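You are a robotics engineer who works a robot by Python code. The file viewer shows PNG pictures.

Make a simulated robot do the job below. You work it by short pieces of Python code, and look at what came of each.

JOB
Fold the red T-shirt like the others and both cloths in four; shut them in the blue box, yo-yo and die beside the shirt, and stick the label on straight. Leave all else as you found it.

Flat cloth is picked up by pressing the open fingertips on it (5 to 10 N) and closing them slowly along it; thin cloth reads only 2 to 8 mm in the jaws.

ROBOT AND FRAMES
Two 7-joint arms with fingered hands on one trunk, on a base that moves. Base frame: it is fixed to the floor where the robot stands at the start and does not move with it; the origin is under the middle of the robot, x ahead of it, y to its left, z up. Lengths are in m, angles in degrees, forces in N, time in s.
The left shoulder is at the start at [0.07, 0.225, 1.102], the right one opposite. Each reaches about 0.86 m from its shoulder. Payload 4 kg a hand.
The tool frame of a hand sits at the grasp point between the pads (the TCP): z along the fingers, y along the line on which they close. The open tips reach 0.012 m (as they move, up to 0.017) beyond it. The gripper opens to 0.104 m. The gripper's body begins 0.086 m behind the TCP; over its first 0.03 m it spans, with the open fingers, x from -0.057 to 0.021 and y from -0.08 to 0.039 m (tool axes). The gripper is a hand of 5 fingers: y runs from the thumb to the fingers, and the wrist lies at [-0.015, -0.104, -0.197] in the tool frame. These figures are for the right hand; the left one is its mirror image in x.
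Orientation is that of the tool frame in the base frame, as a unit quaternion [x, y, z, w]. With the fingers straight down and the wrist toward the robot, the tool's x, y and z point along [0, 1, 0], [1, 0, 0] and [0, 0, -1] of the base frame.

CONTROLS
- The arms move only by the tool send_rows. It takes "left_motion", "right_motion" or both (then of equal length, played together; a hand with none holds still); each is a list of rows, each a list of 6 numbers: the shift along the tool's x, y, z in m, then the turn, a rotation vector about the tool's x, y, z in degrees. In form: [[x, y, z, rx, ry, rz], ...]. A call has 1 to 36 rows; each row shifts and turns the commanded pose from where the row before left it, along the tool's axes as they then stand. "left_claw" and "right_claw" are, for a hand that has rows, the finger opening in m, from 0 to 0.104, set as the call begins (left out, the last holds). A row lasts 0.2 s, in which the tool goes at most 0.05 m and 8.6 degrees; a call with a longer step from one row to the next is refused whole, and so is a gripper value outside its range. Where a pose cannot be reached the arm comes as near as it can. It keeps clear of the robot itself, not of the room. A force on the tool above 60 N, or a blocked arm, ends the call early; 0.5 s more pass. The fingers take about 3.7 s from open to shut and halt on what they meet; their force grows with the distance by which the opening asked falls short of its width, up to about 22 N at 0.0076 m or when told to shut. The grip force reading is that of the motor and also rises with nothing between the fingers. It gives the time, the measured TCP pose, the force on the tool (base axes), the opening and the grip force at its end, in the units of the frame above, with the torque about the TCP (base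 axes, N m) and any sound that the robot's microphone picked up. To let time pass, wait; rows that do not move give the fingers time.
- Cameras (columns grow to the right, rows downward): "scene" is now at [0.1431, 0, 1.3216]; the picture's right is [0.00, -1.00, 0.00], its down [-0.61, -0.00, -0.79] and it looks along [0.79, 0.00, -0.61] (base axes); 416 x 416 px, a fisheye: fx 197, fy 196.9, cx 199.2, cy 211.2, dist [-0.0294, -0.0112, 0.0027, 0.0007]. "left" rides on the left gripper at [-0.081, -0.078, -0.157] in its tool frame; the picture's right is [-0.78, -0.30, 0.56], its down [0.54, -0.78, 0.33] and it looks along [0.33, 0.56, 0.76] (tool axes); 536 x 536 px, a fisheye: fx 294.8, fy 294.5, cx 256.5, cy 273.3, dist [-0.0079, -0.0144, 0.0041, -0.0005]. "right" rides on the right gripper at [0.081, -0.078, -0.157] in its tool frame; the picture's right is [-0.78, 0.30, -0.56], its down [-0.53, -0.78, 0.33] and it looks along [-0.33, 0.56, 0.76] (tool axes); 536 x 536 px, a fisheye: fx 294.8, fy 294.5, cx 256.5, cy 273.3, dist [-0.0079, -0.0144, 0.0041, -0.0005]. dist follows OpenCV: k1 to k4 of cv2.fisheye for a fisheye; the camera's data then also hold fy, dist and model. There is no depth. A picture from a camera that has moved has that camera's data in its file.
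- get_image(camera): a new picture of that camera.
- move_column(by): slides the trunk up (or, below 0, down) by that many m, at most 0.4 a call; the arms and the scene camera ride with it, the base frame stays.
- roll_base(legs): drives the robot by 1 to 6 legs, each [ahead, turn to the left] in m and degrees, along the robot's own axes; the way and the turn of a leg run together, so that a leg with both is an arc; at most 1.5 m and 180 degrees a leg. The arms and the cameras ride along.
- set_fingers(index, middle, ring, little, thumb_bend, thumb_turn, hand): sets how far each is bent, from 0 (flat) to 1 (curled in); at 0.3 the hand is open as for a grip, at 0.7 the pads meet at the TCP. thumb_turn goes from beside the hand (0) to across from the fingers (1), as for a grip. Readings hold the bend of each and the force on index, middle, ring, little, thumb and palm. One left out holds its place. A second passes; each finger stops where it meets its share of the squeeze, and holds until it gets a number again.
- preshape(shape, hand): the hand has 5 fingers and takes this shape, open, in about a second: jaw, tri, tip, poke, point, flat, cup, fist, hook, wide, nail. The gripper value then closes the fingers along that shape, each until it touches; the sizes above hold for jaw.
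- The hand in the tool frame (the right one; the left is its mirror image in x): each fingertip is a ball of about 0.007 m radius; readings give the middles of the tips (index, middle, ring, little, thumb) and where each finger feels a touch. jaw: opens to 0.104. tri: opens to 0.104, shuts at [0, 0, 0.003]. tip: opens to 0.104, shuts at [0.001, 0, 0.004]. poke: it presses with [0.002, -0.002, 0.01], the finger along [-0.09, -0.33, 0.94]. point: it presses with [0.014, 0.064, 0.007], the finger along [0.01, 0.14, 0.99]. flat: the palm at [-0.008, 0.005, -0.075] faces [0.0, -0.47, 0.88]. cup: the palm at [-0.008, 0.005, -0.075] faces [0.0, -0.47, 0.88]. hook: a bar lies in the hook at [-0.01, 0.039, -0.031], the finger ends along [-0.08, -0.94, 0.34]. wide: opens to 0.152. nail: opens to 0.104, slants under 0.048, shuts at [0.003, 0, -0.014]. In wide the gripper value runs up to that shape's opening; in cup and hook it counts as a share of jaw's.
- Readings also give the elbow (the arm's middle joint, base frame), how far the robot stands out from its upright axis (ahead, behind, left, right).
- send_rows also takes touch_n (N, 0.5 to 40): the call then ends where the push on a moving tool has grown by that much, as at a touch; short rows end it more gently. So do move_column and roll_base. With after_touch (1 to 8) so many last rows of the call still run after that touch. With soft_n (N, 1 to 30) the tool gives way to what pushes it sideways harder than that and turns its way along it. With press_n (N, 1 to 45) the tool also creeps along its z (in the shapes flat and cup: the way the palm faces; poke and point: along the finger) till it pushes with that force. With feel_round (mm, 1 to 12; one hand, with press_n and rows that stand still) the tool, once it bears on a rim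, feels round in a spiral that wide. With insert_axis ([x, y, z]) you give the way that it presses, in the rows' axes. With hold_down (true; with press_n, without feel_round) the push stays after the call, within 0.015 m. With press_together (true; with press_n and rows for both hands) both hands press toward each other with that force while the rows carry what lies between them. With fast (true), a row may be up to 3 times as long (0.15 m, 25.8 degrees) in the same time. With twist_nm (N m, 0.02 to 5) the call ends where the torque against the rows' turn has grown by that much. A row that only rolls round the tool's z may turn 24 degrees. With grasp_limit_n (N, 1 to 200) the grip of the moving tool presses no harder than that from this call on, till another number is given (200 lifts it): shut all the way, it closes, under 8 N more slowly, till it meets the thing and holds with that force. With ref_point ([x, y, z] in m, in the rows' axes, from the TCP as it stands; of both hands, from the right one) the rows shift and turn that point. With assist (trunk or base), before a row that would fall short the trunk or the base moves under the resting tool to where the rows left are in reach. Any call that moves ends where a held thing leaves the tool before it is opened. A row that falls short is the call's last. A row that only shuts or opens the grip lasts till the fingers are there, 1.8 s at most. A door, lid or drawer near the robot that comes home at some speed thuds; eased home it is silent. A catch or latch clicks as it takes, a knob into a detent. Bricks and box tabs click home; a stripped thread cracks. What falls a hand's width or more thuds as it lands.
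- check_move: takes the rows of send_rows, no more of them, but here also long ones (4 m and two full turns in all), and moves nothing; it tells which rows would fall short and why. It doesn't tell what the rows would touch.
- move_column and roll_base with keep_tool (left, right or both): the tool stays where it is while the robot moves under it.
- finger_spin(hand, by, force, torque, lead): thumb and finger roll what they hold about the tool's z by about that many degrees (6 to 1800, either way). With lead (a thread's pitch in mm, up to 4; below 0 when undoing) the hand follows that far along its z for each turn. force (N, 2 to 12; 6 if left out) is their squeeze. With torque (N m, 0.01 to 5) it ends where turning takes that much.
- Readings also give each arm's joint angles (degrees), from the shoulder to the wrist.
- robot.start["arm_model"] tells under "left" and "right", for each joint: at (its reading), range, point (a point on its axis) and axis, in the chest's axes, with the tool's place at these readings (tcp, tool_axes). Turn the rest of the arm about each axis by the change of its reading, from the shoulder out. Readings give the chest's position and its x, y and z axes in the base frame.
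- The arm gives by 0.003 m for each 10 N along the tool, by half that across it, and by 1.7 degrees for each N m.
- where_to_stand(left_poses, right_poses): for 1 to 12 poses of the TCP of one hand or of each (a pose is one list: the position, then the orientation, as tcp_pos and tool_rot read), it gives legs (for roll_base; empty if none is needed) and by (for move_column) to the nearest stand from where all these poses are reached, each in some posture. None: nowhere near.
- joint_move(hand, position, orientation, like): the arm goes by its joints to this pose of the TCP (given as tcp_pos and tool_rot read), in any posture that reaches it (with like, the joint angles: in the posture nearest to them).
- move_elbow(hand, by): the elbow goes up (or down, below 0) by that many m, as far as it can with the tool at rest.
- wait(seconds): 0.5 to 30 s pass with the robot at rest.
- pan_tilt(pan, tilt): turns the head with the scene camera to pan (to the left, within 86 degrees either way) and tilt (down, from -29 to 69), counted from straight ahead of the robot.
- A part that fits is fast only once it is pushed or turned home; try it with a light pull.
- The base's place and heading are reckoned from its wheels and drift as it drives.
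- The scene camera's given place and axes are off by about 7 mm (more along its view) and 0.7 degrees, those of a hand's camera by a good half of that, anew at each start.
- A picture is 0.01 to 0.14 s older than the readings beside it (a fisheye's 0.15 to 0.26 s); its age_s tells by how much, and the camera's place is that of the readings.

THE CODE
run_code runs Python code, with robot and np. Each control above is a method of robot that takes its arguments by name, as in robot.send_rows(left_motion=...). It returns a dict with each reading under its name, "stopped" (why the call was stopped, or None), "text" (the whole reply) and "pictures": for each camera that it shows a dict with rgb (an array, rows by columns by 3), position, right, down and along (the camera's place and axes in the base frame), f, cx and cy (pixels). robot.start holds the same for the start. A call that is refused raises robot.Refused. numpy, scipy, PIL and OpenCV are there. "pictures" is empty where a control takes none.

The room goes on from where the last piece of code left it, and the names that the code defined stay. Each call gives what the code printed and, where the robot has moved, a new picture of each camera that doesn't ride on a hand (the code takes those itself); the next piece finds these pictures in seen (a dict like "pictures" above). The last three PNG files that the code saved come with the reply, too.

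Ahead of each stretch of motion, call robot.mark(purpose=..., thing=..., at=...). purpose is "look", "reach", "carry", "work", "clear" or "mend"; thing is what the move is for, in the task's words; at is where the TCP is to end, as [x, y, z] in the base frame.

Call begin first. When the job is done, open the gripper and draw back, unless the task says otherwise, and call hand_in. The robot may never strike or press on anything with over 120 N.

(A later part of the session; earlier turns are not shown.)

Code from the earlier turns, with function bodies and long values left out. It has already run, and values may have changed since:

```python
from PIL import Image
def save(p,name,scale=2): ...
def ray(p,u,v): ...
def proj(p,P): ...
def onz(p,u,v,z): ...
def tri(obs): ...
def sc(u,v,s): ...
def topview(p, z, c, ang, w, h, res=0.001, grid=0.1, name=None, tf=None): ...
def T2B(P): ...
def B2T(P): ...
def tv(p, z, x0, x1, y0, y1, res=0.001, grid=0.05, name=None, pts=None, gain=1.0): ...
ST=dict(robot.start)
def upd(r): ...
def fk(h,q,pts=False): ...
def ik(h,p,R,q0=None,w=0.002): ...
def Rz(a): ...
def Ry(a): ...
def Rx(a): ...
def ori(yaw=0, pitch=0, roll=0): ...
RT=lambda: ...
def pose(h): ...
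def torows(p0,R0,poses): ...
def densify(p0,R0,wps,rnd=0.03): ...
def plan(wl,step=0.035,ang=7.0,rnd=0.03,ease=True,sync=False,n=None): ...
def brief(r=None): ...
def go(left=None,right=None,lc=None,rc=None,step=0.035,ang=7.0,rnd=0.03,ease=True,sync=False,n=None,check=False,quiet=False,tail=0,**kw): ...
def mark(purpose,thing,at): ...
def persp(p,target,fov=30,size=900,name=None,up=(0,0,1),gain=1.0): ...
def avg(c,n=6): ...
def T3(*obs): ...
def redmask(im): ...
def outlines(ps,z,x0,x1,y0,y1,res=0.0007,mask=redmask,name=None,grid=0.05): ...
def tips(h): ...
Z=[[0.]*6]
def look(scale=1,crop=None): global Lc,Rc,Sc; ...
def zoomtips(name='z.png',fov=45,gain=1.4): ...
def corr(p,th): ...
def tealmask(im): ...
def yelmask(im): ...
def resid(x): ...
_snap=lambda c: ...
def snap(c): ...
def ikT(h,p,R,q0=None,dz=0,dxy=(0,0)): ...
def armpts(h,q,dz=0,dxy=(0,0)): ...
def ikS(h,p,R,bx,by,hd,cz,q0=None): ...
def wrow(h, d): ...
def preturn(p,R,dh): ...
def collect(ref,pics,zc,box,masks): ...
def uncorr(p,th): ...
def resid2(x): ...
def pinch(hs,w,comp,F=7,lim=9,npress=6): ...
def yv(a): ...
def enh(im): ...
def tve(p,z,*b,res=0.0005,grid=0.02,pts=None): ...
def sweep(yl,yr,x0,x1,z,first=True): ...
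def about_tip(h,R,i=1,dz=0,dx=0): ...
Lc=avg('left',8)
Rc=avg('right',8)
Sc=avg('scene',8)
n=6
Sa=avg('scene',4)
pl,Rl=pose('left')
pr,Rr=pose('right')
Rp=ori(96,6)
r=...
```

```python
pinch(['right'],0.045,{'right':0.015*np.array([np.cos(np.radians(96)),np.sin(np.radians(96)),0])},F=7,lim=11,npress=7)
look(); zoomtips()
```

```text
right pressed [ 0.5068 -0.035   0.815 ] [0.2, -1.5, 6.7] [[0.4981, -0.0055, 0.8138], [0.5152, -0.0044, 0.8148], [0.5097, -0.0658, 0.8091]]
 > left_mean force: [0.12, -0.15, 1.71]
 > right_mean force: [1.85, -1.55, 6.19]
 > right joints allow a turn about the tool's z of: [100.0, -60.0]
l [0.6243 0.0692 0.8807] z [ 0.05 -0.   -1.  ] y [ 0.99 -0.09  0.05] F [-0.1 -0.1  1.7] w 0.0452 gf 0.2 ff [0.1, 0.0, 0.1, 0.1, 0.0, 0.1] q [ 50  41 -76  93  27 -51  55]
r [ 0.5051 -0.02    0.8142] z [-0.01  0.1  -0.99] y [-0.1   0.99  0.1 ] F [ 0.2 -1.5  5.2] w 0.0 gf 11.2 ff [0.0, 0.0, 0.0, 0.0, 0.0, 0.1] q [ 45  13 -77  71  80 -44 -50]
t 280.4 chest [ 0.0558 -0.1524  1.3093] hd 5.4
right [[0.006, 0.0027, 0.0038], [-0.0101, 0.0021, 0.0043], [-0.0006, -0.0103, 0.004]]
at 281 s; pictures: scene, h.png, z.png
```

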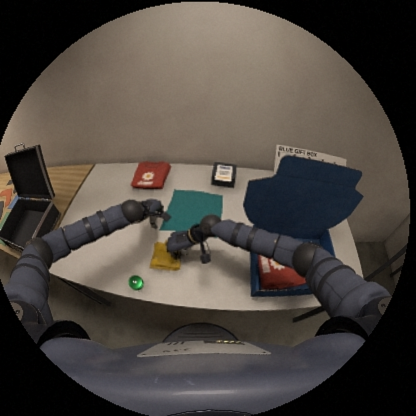

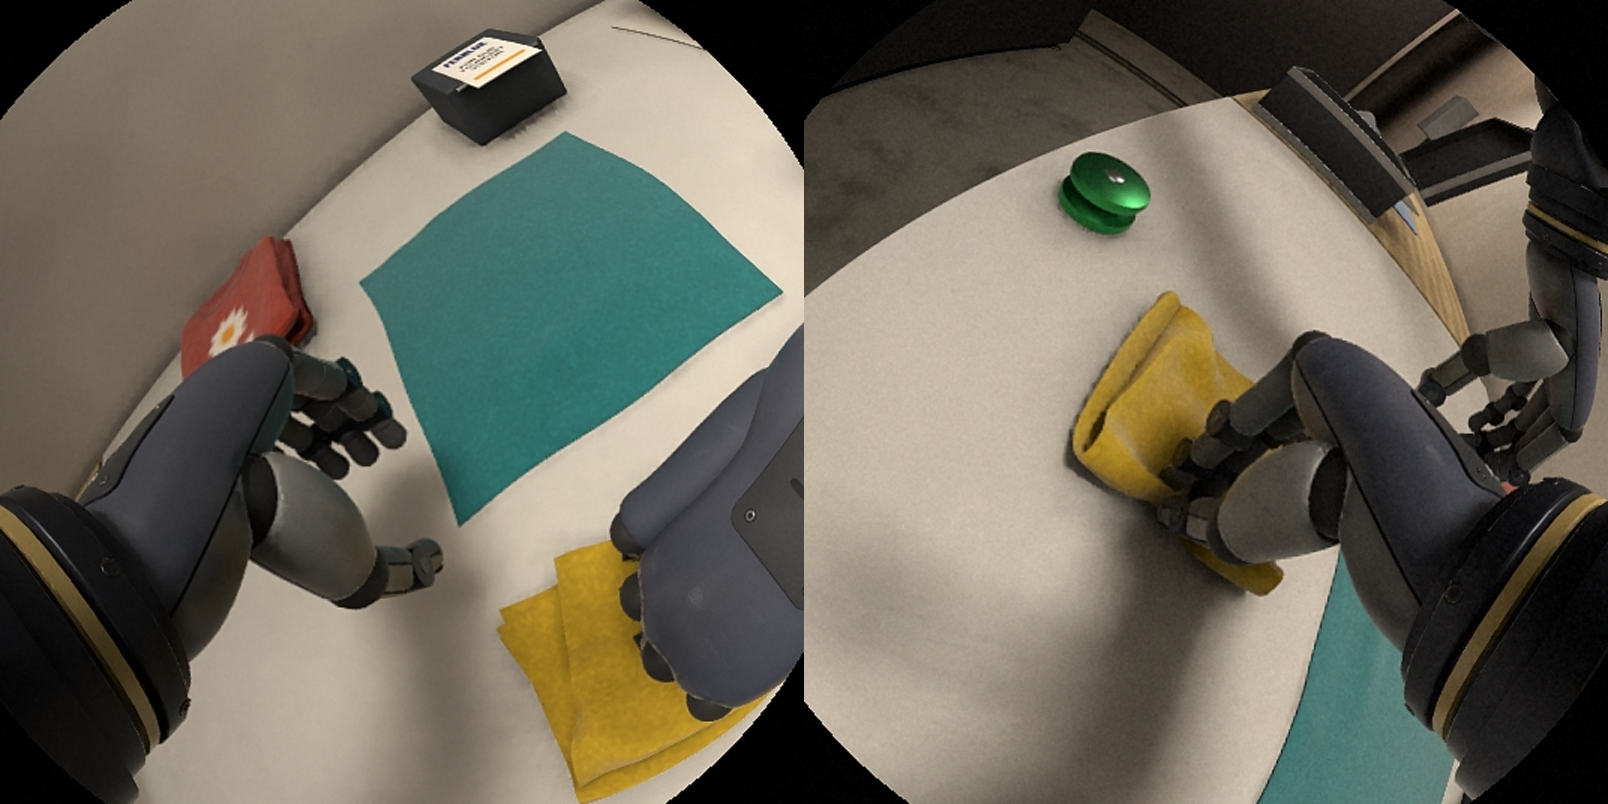

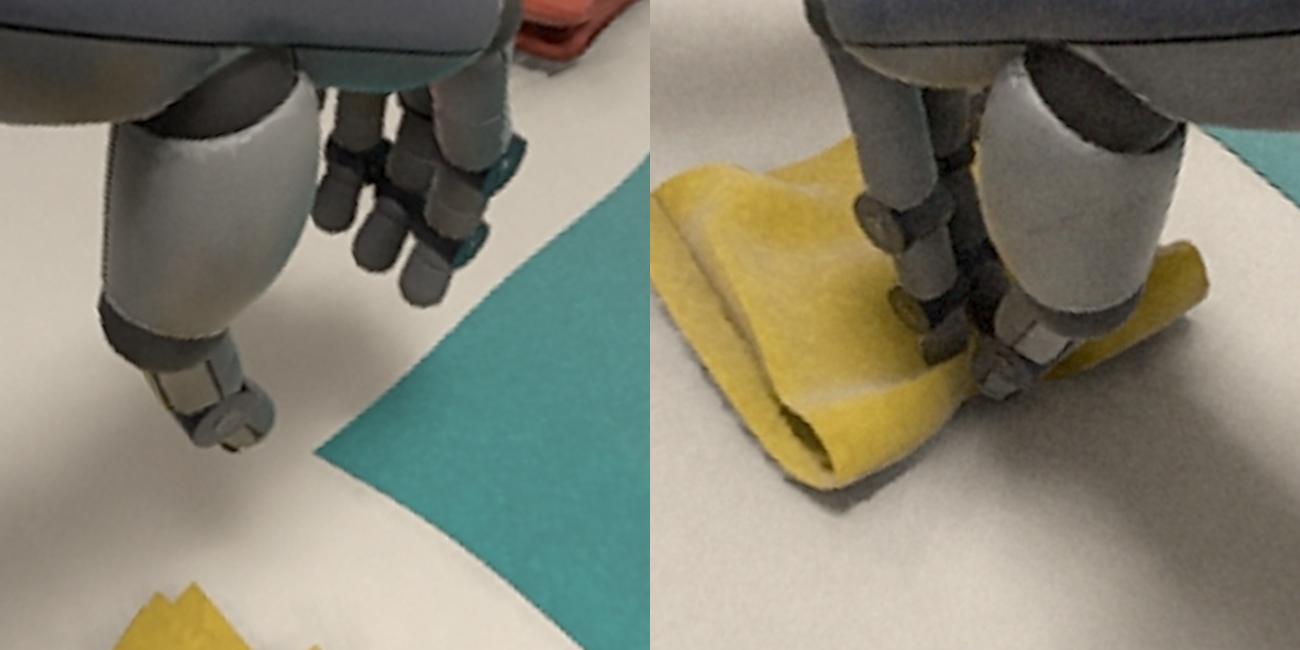

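```python
La=avg('left',3); Ra=avg('right',3)
Image.fromarray(np.hstack([tve(La,0.807,0.40,0.64,-0.10,0.14,res=0.0004),tve(Sc,0.807,0.40,0.64,-0.10,0.14,res=0.0004),tve(Ra,0.81,0.40,0.64,-0.10,0.14,res=0.0004)])).save('a.png')
persp(Ra,[0.49,0.0,0.81],40,1000,'z.png',gain=1.5); print(tips('right'))
La_label=La
```

```text
[[ 0.4988 -0.0175  0.8107]
 [ 0.5149 -0.0164  0.8101]
 [ 0.532  -0.0163  0.8145]
 [ 0.548  -0.0154  0.8268]
 [ 0.5067 -0.0297  0.8092]]
at 281 s; pictures: a.png, z.png
```

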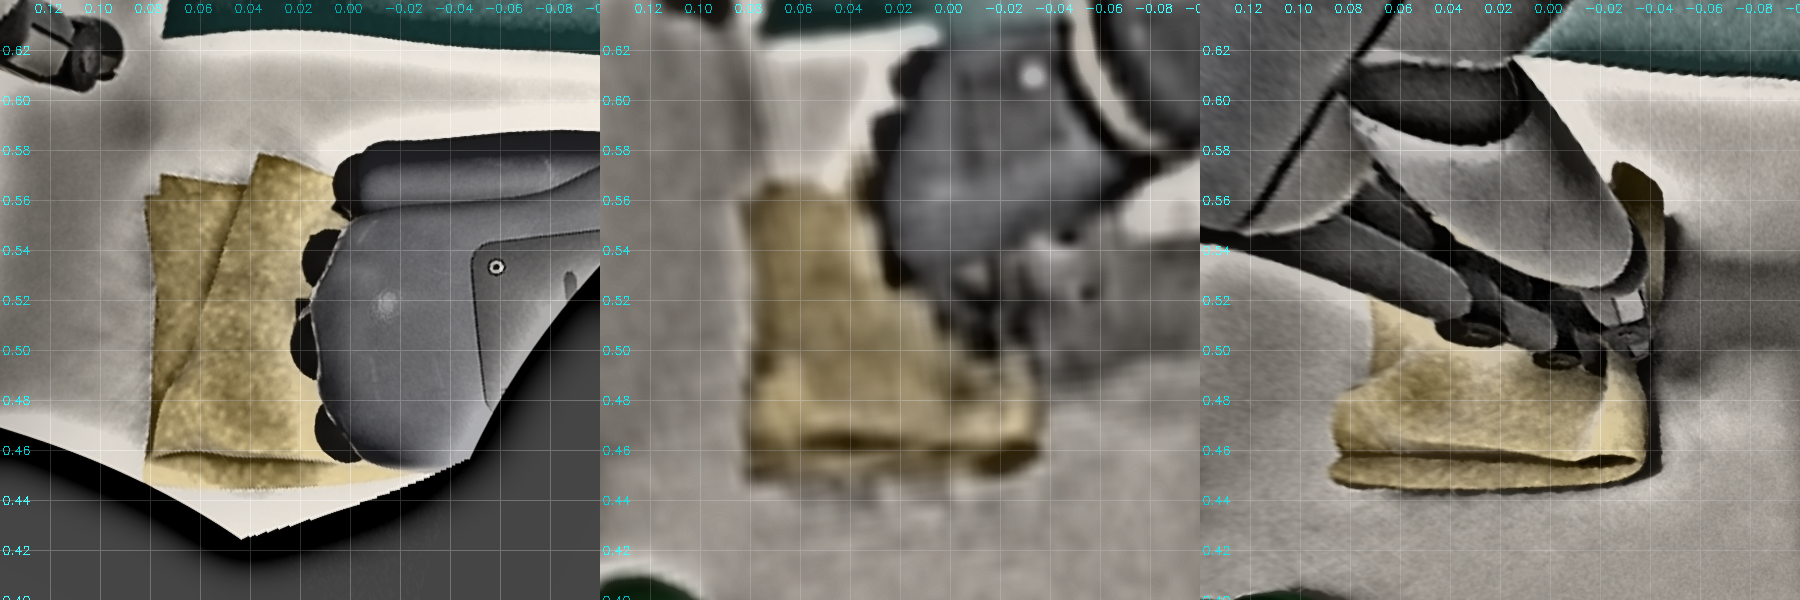

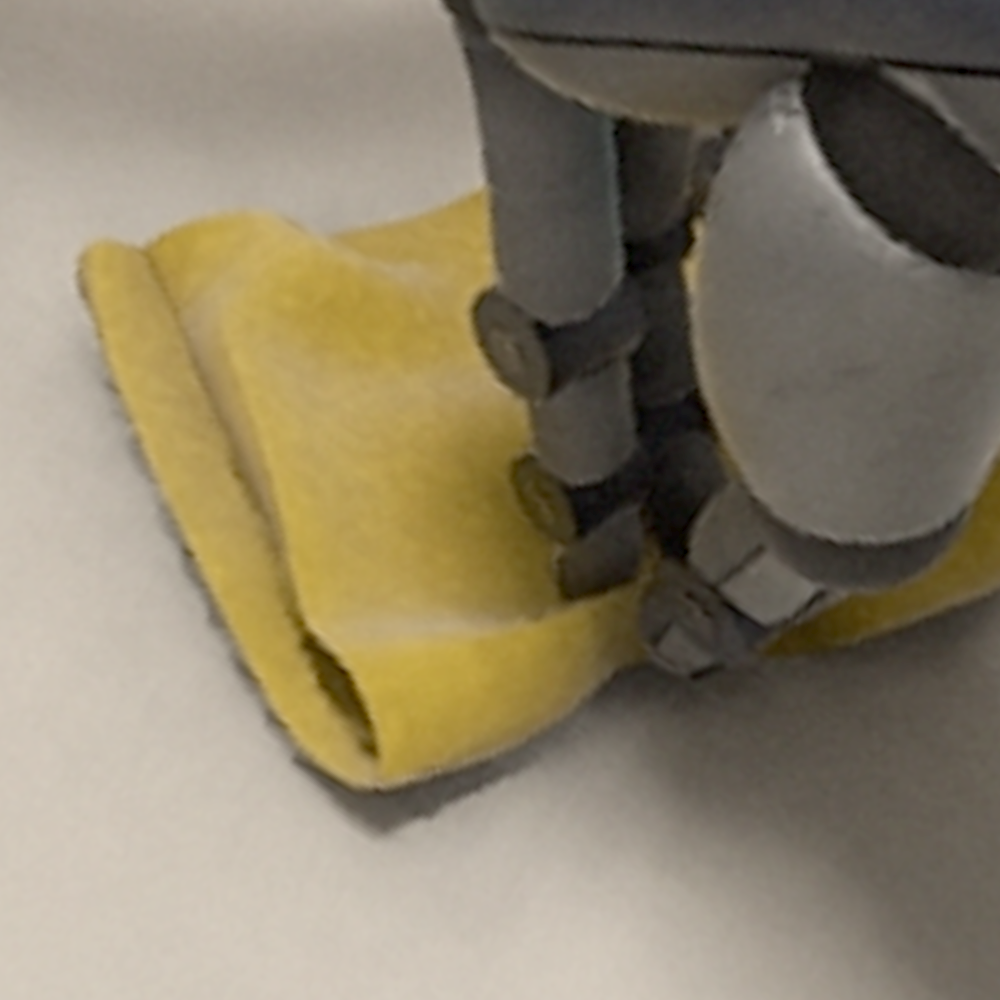

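```python
pr,Rr=pose('right')
W=[(pr+[0,0.012,0.05],None),(pr+[-0.005,0.0,0.15],ori(95,6)),([0.485,-0.14,1.03],ori(94,6)),([0.475,-0.40,1.03],ori(93,8))]
r=go(right=W,check=True)
if 'every row' in r['text']:
    mark('carry','yellow cloth',[0.475,-0.54,0.85])
    r=go(right=W,step=0.025,rnd=0.05)
    look(); 
    Image.fromarray(np.hstack([persp(Rc,pose('right')[0]+[0,0.02,-0.08],55,800,gain=1.5)['rgb'],persp(Sc,pose('right')[0]+[0,0.02,-0.08],45,800,gain=1.5)['rgb']])).save('z.png')
```

```text
18 rows: every row is in reach
right fingertips at the last pose, as now bent (base frame): [[0.615, 0.041, 1.023], [0.627, 0.053, 1.023], [0.64, 0.063, 1.026], [0.65, 0.074, 1.038], [0.629, 0.037, 1.021]]
 > right joints allow a turn about the tool's z of: [50.0, -140.0]
l [0.6246 0.0694 0.8804] z [ 0.05 -0.   -1.  ] y [ 0.99 -0.09  0.05] F [-0.1 -0.   1.5] w 0.0452 gf 0.1 ff [0.0, 0.0, 0.0, 0.0, 0.1, 0.0] q [ 50  41 -76  93  27 -51  55]
r [ 0.4761 -0.4017  1.0266] z [-0.01  0.14 -0.99] y [-0.05  0.99  0.14] F [-0.5  0.8  0.1] w 0.0 gf 10.3 ff [0.1, 0.0, 0.1, 0.0, 0.0, 0.0] q [ 41  80 -54 110 122 -62 -74]
t 285.7 chest [ 0.0563 -0.1521  1.3084] hd 5.4
at 287 s; pictures: scene, h.png, z.png
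```

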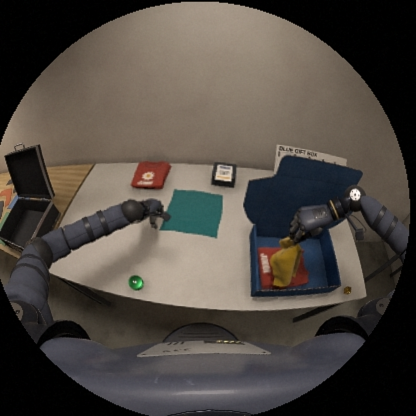

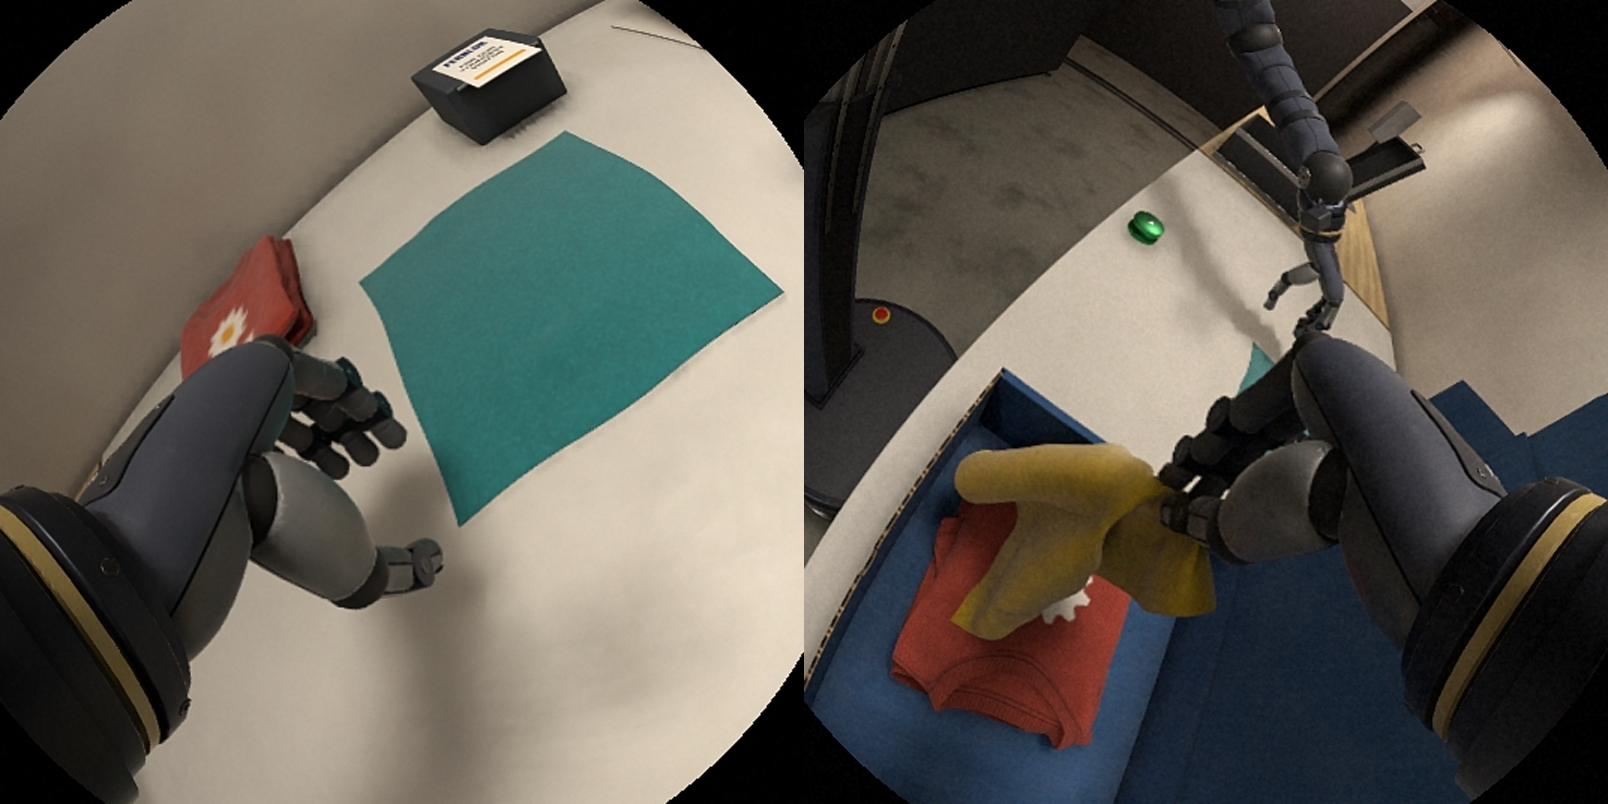

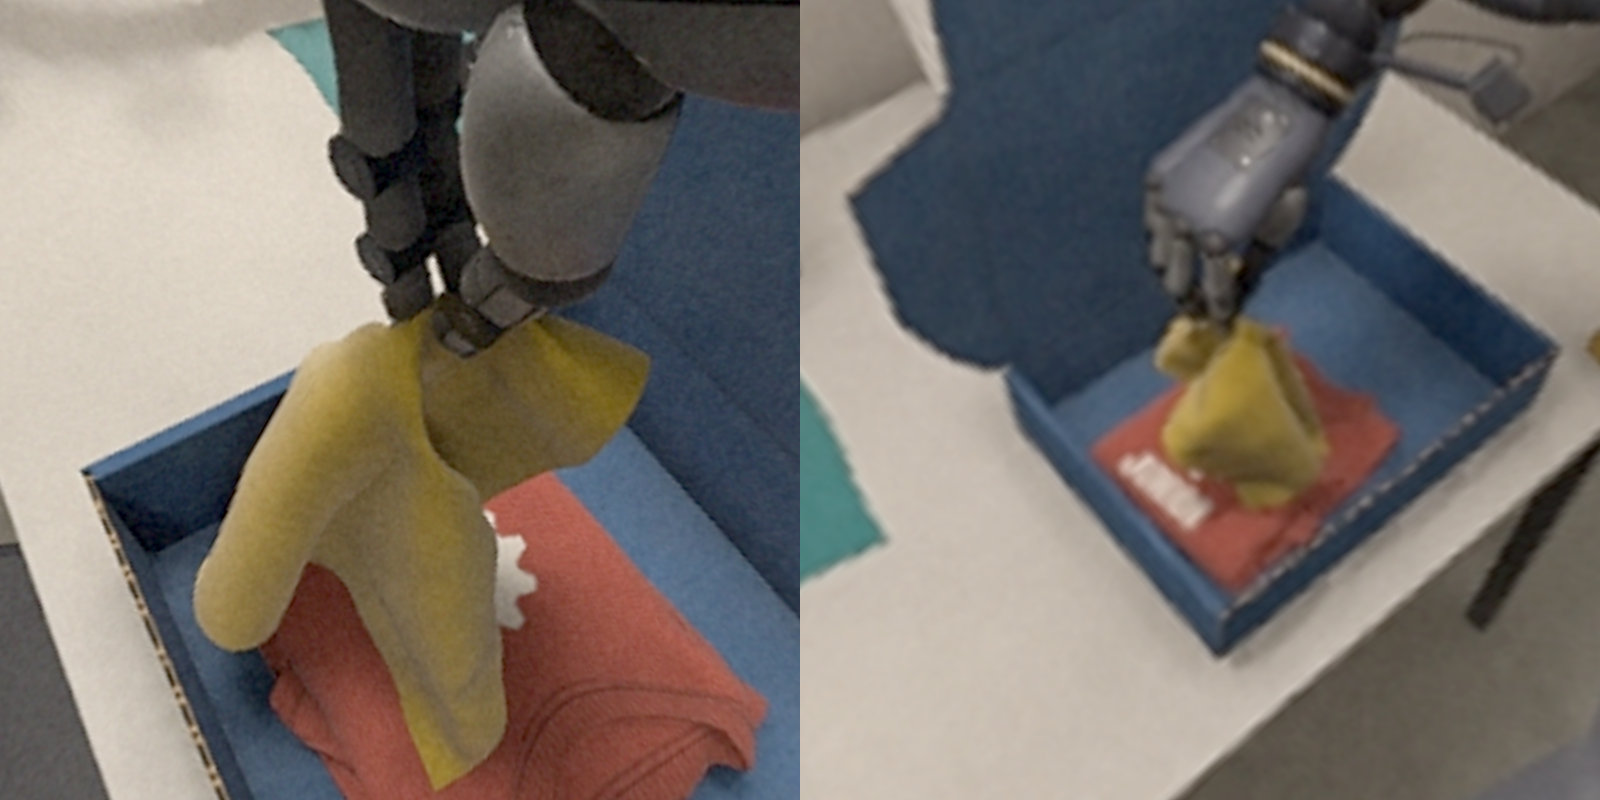

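```python
Ra=avg('right',5); Sa=avg('scene',6); La=avg('left',3)
c=pose('right')[0]+[0,0.0,-0.07]
A=persp(Ra,c,52,1000,gain=1.7); B=persp(Sa,c,26,1000,gain=1.6)
Image.fromarray(np.hstack([A['rgb'],B['rgb']])).save('z.png')
Image.fromarray(np.hstack([enh(A['rgb']),enh(B['rgb'])])).save('a.png')
print(ST['right_fingertips'], B2T(Ra['position']), B2T(Sa['position']))
```

```text
[[0.006, 0.0027, 0.0038], [-0.0101, 0.0021, 0.0043], [-0.0272, 0.0009, -0.0002], [-0.0432, 0.0014, -0.0125], [-0.0006, -0.0103, 0.004]] [ 0.3974 -0.508   1.1737] [ 0.1883 -0.1362  1.4995]
at 289 s; pictures: z.png, a.png
```

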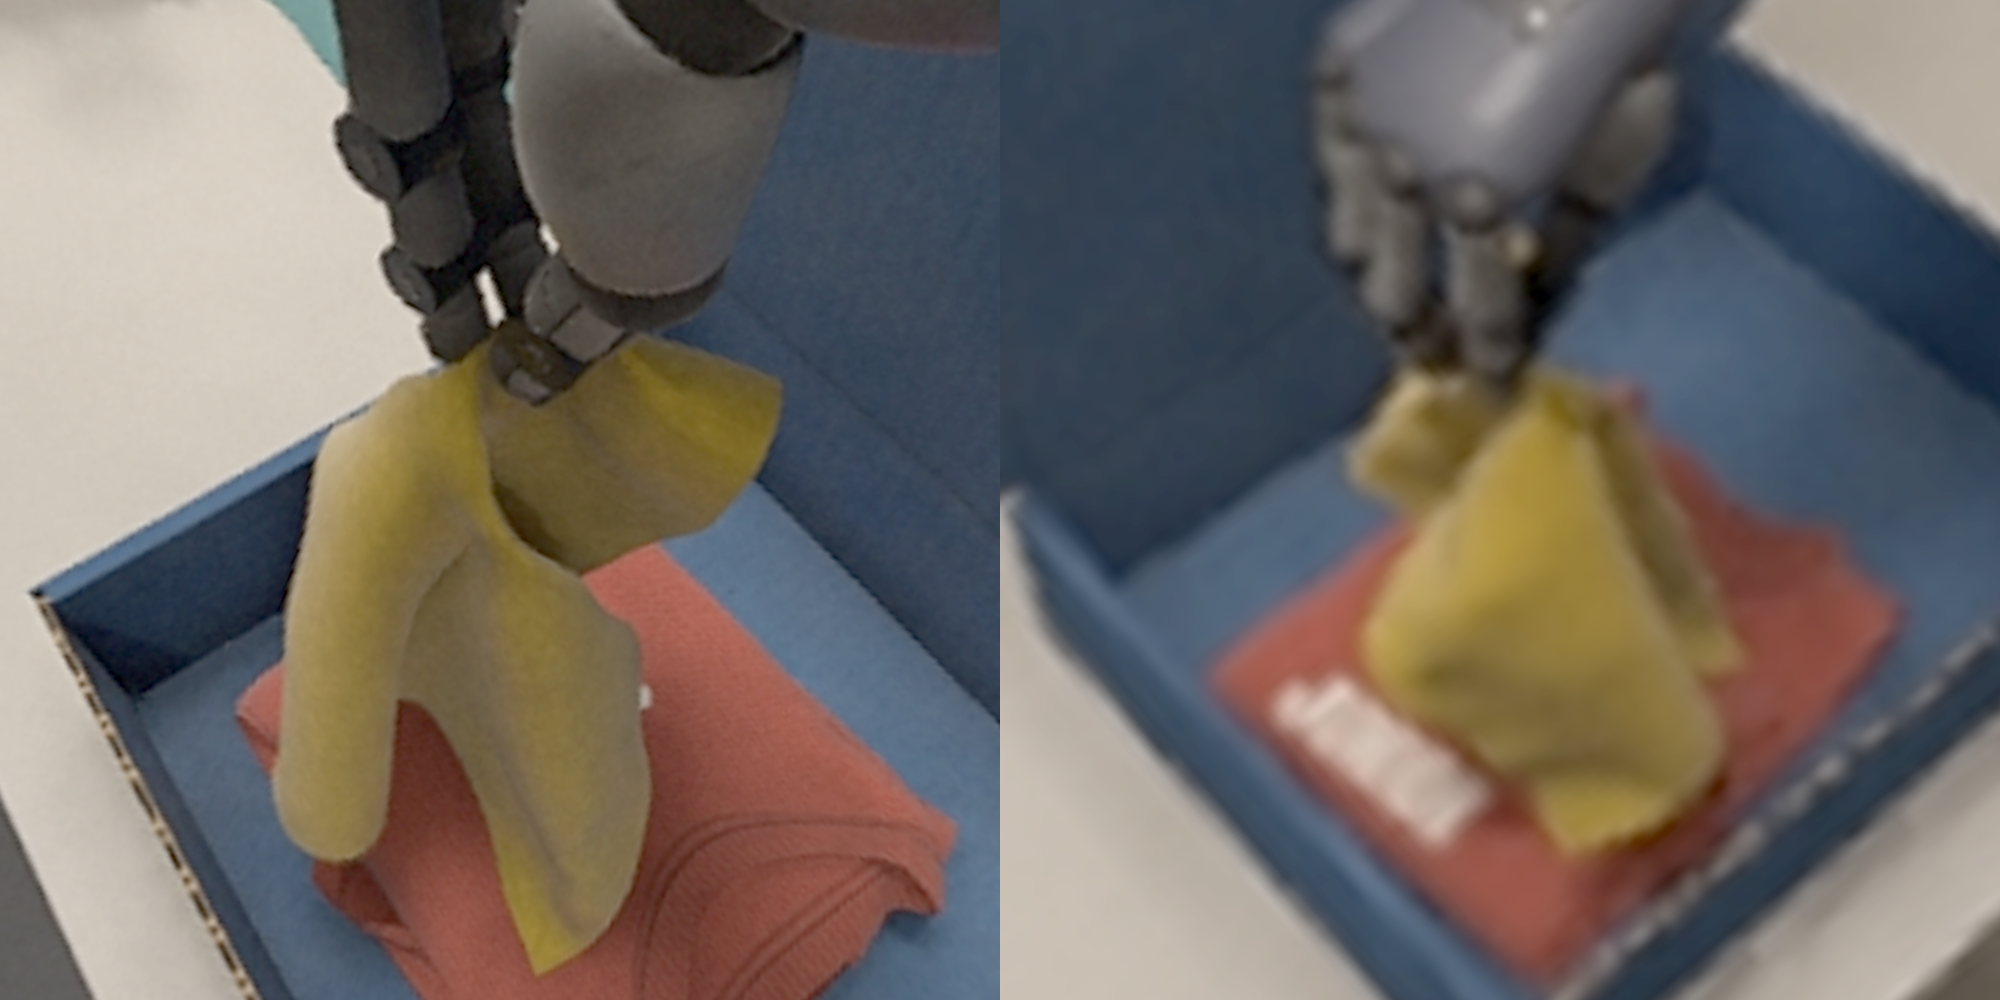

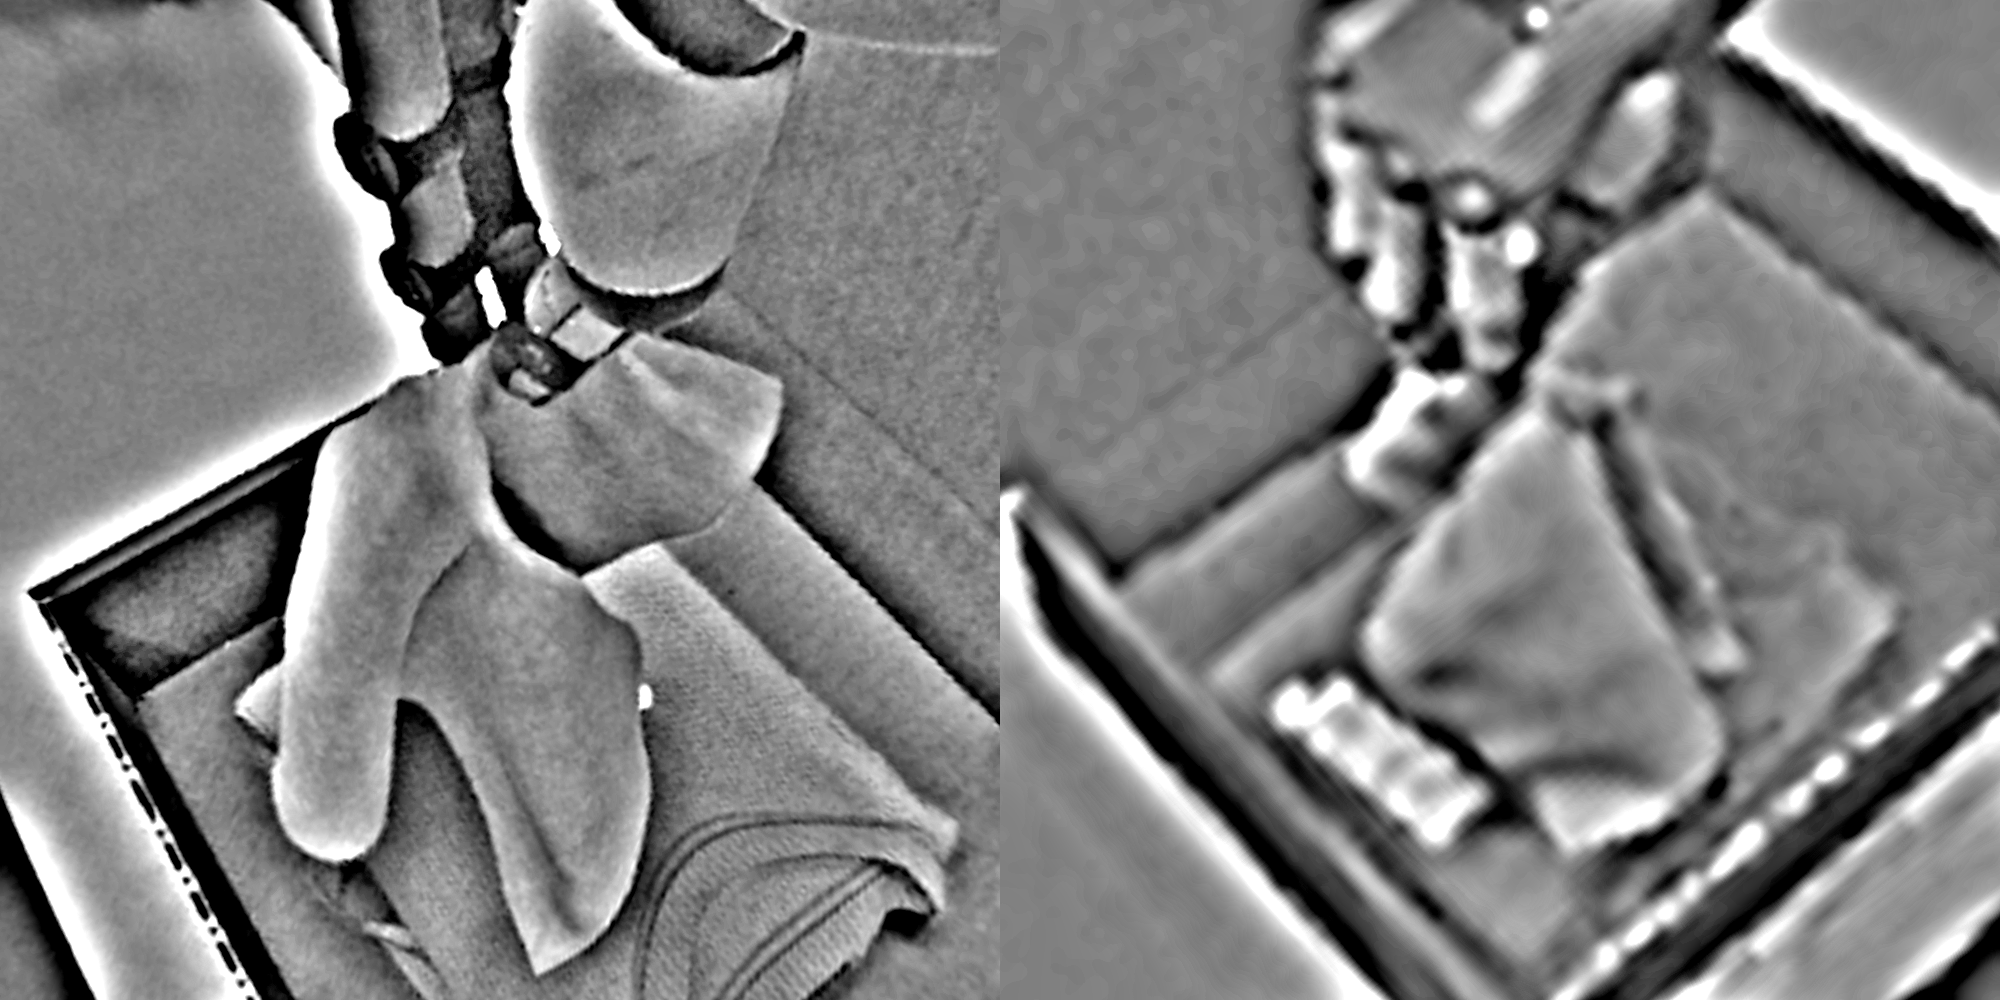

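```python
def pray(p,u,v):
    d=p['along']+(u-p['c'])/p['pf']*p['right']+(v-p['c'])/p['pf']*p['down']; return d/np.linalg.norm(d)
def P3(*obs):
    M_=np.zeros((3,3)); b=np.zeros(3)
    for p,u,v in obs:
        d=pray(p,u,v); M=np.eye(3)-np.outer(d,d); M_+=M; b+=M@p['position']
    X=np.linalg.solve(M_,b)
    e=[round(float(np.linalg.norm(np.cross(X-p['position'],pray(p,u,v)))),4) for p,u,v in obs]
    return np.round(B2T(X),4),e
def Pz(p,u,v,z):
    d=pray(p,u,v); return np.round(B2T(p['position']+d*(z-p['position'][2])/d[2]),4)
for a in [(540,975),(330,855),(780,380),(720,525),(635,640),(405,700)]:
    for b in [(740,665),(575,850),(715,770),(350,460),(365,645),(640,400),(410,510)]:
        X,e=P3((A,*a),(B,*b))
        if e[0]<0.006: print(a,b,X,e,round(np.linalg.norm(X-pose('right')[0]),3))
```

```text
(540, 975) (740, 665) [ 0.4326 -0.4826  0.8208] [0.0012, 0.0012] 0.225
(540, 975) (715, 770) [ 0.437  -0.4785  0.7432] [0.0021, 0.0021] 0.296
(330, 855) (740, 665) [ 0.3991 -0.4365  0.9118] [0.0018, 0.0018] 0.143
(330, 855) (715, 770) [ 0.3967 -0.4245  0.8632] [0.0009, 0.0009] 0.183
(720, 525) (350, 460) [ 0.5636 -0.4129  0.8759] [0.0042, 0.0042] 0.175
(635, 640) (365, 645) [ 0.5492 -0.402   0.7803] [0.0044, 0.0044] 0.257
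(635, 640) (640, 400) [ 0.4713 -0.4542  0.9688] [0.0027, 0.0027] 0.078
at 289 s; pictures: none, as the robot has not moved
```

```python
pr,Rr=pose('right')
W=[([0.47,-0.37,1.125],ori(88,10)),([0.44,-0.22,1.125],ori(88,8)),([0.42,-0.09,1.06],ori(88,4))]
r=go(right=W,check=True)
if 'every row' in r['text']:
    mark('mend','yellow cloth fell open: back to the table',[0.42,-0.09,1.06])
    r=go(right=W,step=0.03,rnd=0.05)
    Ra=avg('right',4); Sa=avg('scene',5); look()
    c=pose('right')[0]+[0,0.0,-0.10]
    A=persp(Ra,c,58,1000,gain=1.5); B=persp(Sa,c,32,1000,gain=1.4)
    Image.fromarray(np.hstack([A['rgb'],B['rgb']])).save('z.png')
```

```text
14 rows: every row is in reach
right fingertips at the last pose, as now bent (base frame): [[0.358, 0.226, 1.057], [0.371, 0.237, 1.057], [0.384, 0.246, 1.061], [0.395, 0.257, 1.073], [0.372, 0.221, 1.056]]
 > right joints allow a turn about the tool's z of: [140.0, -190.0]
l [0.6248 0.0695 0.8803] z [ 0.05 -0.   -1.  ] y [ 0.99 -0.09  0.05] F [ 0.9 -1.   0.8] w 0.0452 gf 0.0 ff [0.0, 0.1, 0.0, 0.0, 0.0, 0.0] q [ 50  41 -76  92  27 -51  55]
r [ 0.4209 -0.0887  1.0595] z [ 0.    0.07 -1.  ] y [0.03 1.   0.07] F [-0.1  1.5 -0.3] w 0.0 gf 11.1 ff [0.0, 0.0, 0.0, 0.1, 0.0, 0.0] q [ 60  33 -71 125  69 -64   2]
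t 292.7 chest [ 0.0565 -0.1519  1.3095] hd 5.4
at 296 s; pictures: scene, h.png, z.png
```

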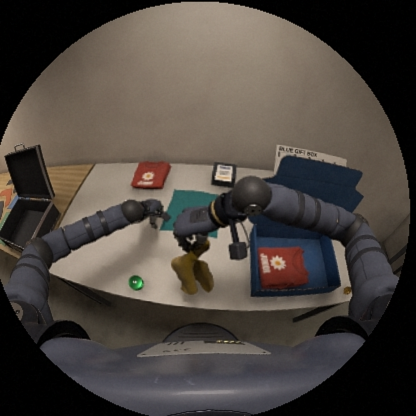

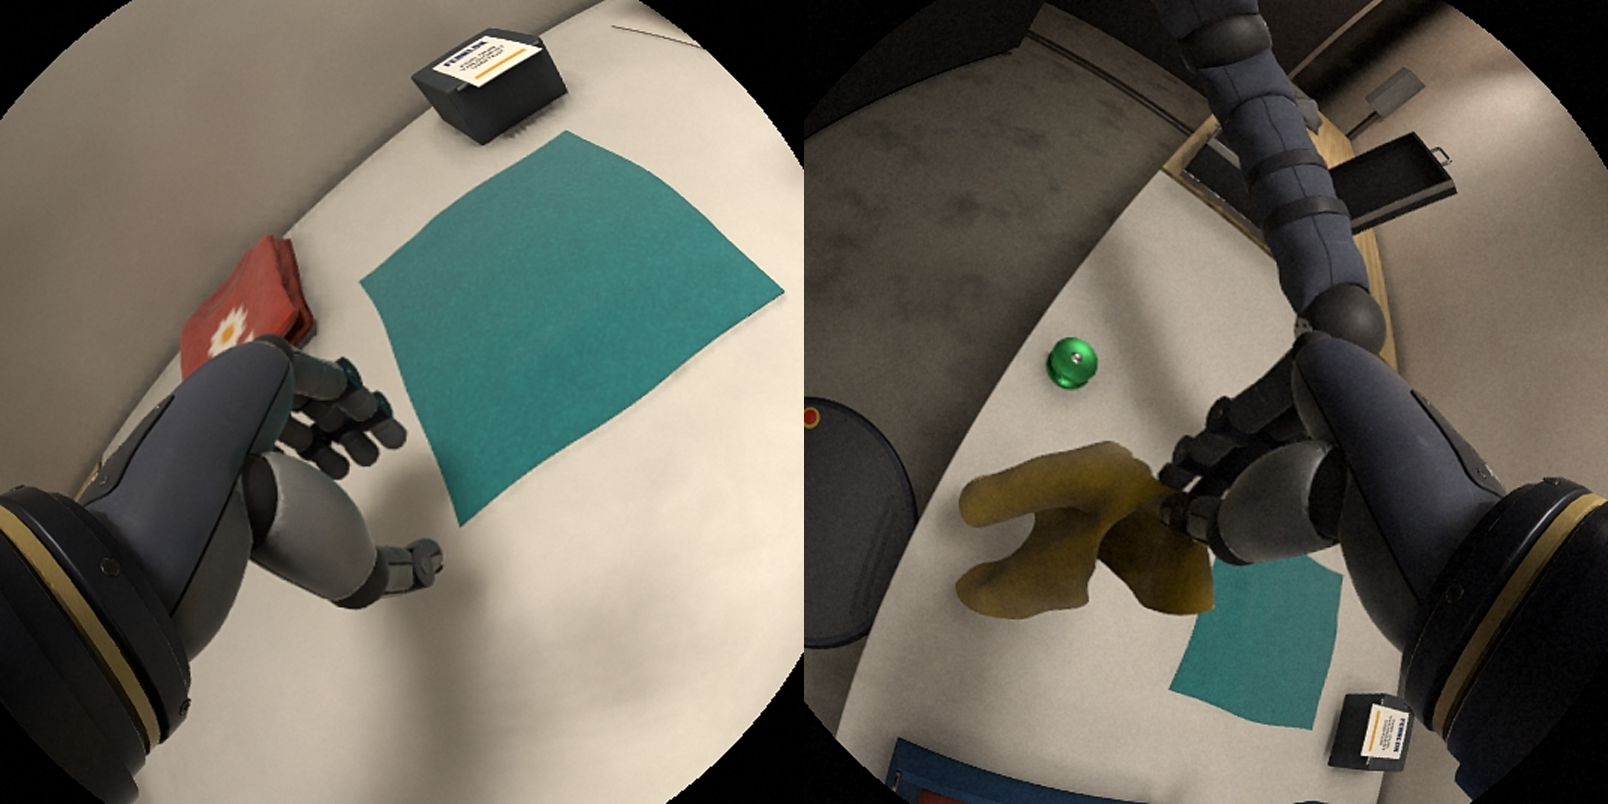

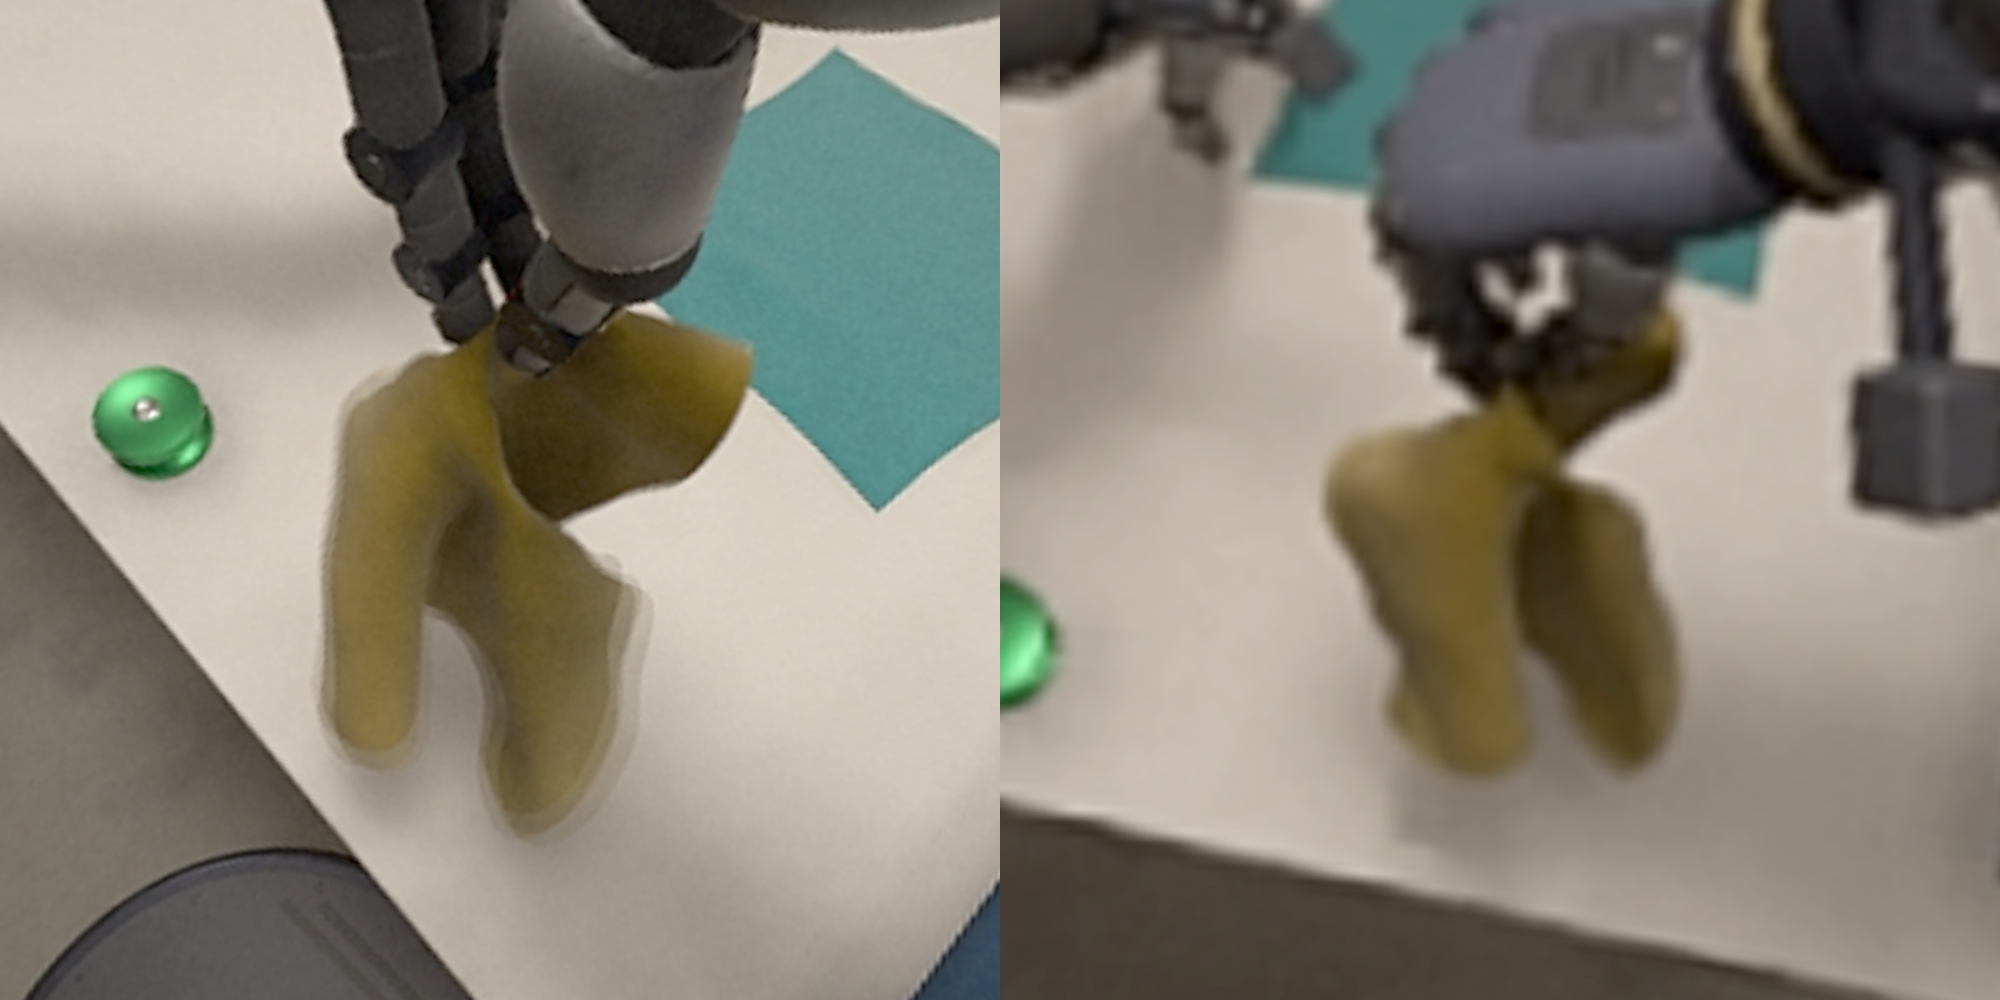

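```python
Wr=[([0.425,-0.088,1.025],ori(88,4,-3)),([0.47,-0.085,0.985],ori(88,4,-8)),([0.535,-0.08,0.925],ori(88,4,-15)),([0.575,-0.08,0.865],ori(88,4,-18))]
Wl=[([0.60,0.15,0.91],ori(-15,3)),([0.50,0.17,0.93],ori(-25,5)),([0.44,0.14,0.93],ori(-35,5))]
r=go(left=Wl,right=Wr,check=True)
print(ikS('right',Wr[-1][0],Wr[-1][1],0.0565,-0.152,5.4,1.3094))
if 'every row' in r['text']:
    mark('mend','yellow cloth: lay it out again',[0.575,-0.08,0.865])
    r=go(left=Wl,right=Wr,step=0.018,rnd=0.04)
    look()
    bx=(0.30,0.68,-0.25,0.13)
    Image.fromarray(np.hstack([tv(p,0.805,*bx,0.0006,gain=1.2) for p in (Lc,Sc,Rc)])).save('a.png')
```

```text
10 rows: every row is in reach
left fingertips at the last pose, as now bent (base frame): [[0.249, 0.405, 0.929], [0.247, 0.422, 0.929], [0.244, 0.437, 0.933], [0.243, 0.453, 0.945], [0.189, 0.401, 0.925]]
right fingertips at the last pose, as now bent (base frame): [[0.464, 0.34, 0.86], [0.477, 0.35, 0.865], [0.489, 0.357, 0.874], [0.496, 0.365, 0.89], [0.478, 0.335, 0.861]]
[ 39  22 -65  88  51 -44 -36] e=0.000 a=0 elbow [ 0.36 -0.46  1.07] wrist [ 0.52 -0.2   1.05]
 > left joints allow a turn about the tool's z of: [0.0, -140.0]
 > right joints allow a turn about the tool's z of: [100.0, -170.0]
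l [0.4397 0.1395 0.9294] z [ 0.07 -0.05 -1.  ] y [ 0.82 -0.57  0.09] F [2.  0.7 0.9] w 0.0452 gf 0.1 ff [0.0, 0.0, 0.0, 0.0, 0.1, 0.1] q [ 46  79 -82 123  46 -25  22]
r [ 0.5743 -0.0817  0.8648] z [ 0.31  0.05 -0.95] y [0.04 1.   0.07] F [-2.5 -0.3  0.7] w 0.0 gf 11.4 ff [0.1, 0.1, 0.1, 0.1, 0.0, 0.1] q [ 50  26 -80  88  54 -36 -25]
t 301.2 chest [ 0.0564 -0.1518  1.3095] hd 5.4
at 301 s; pictures: scene, h.png, a.png
```

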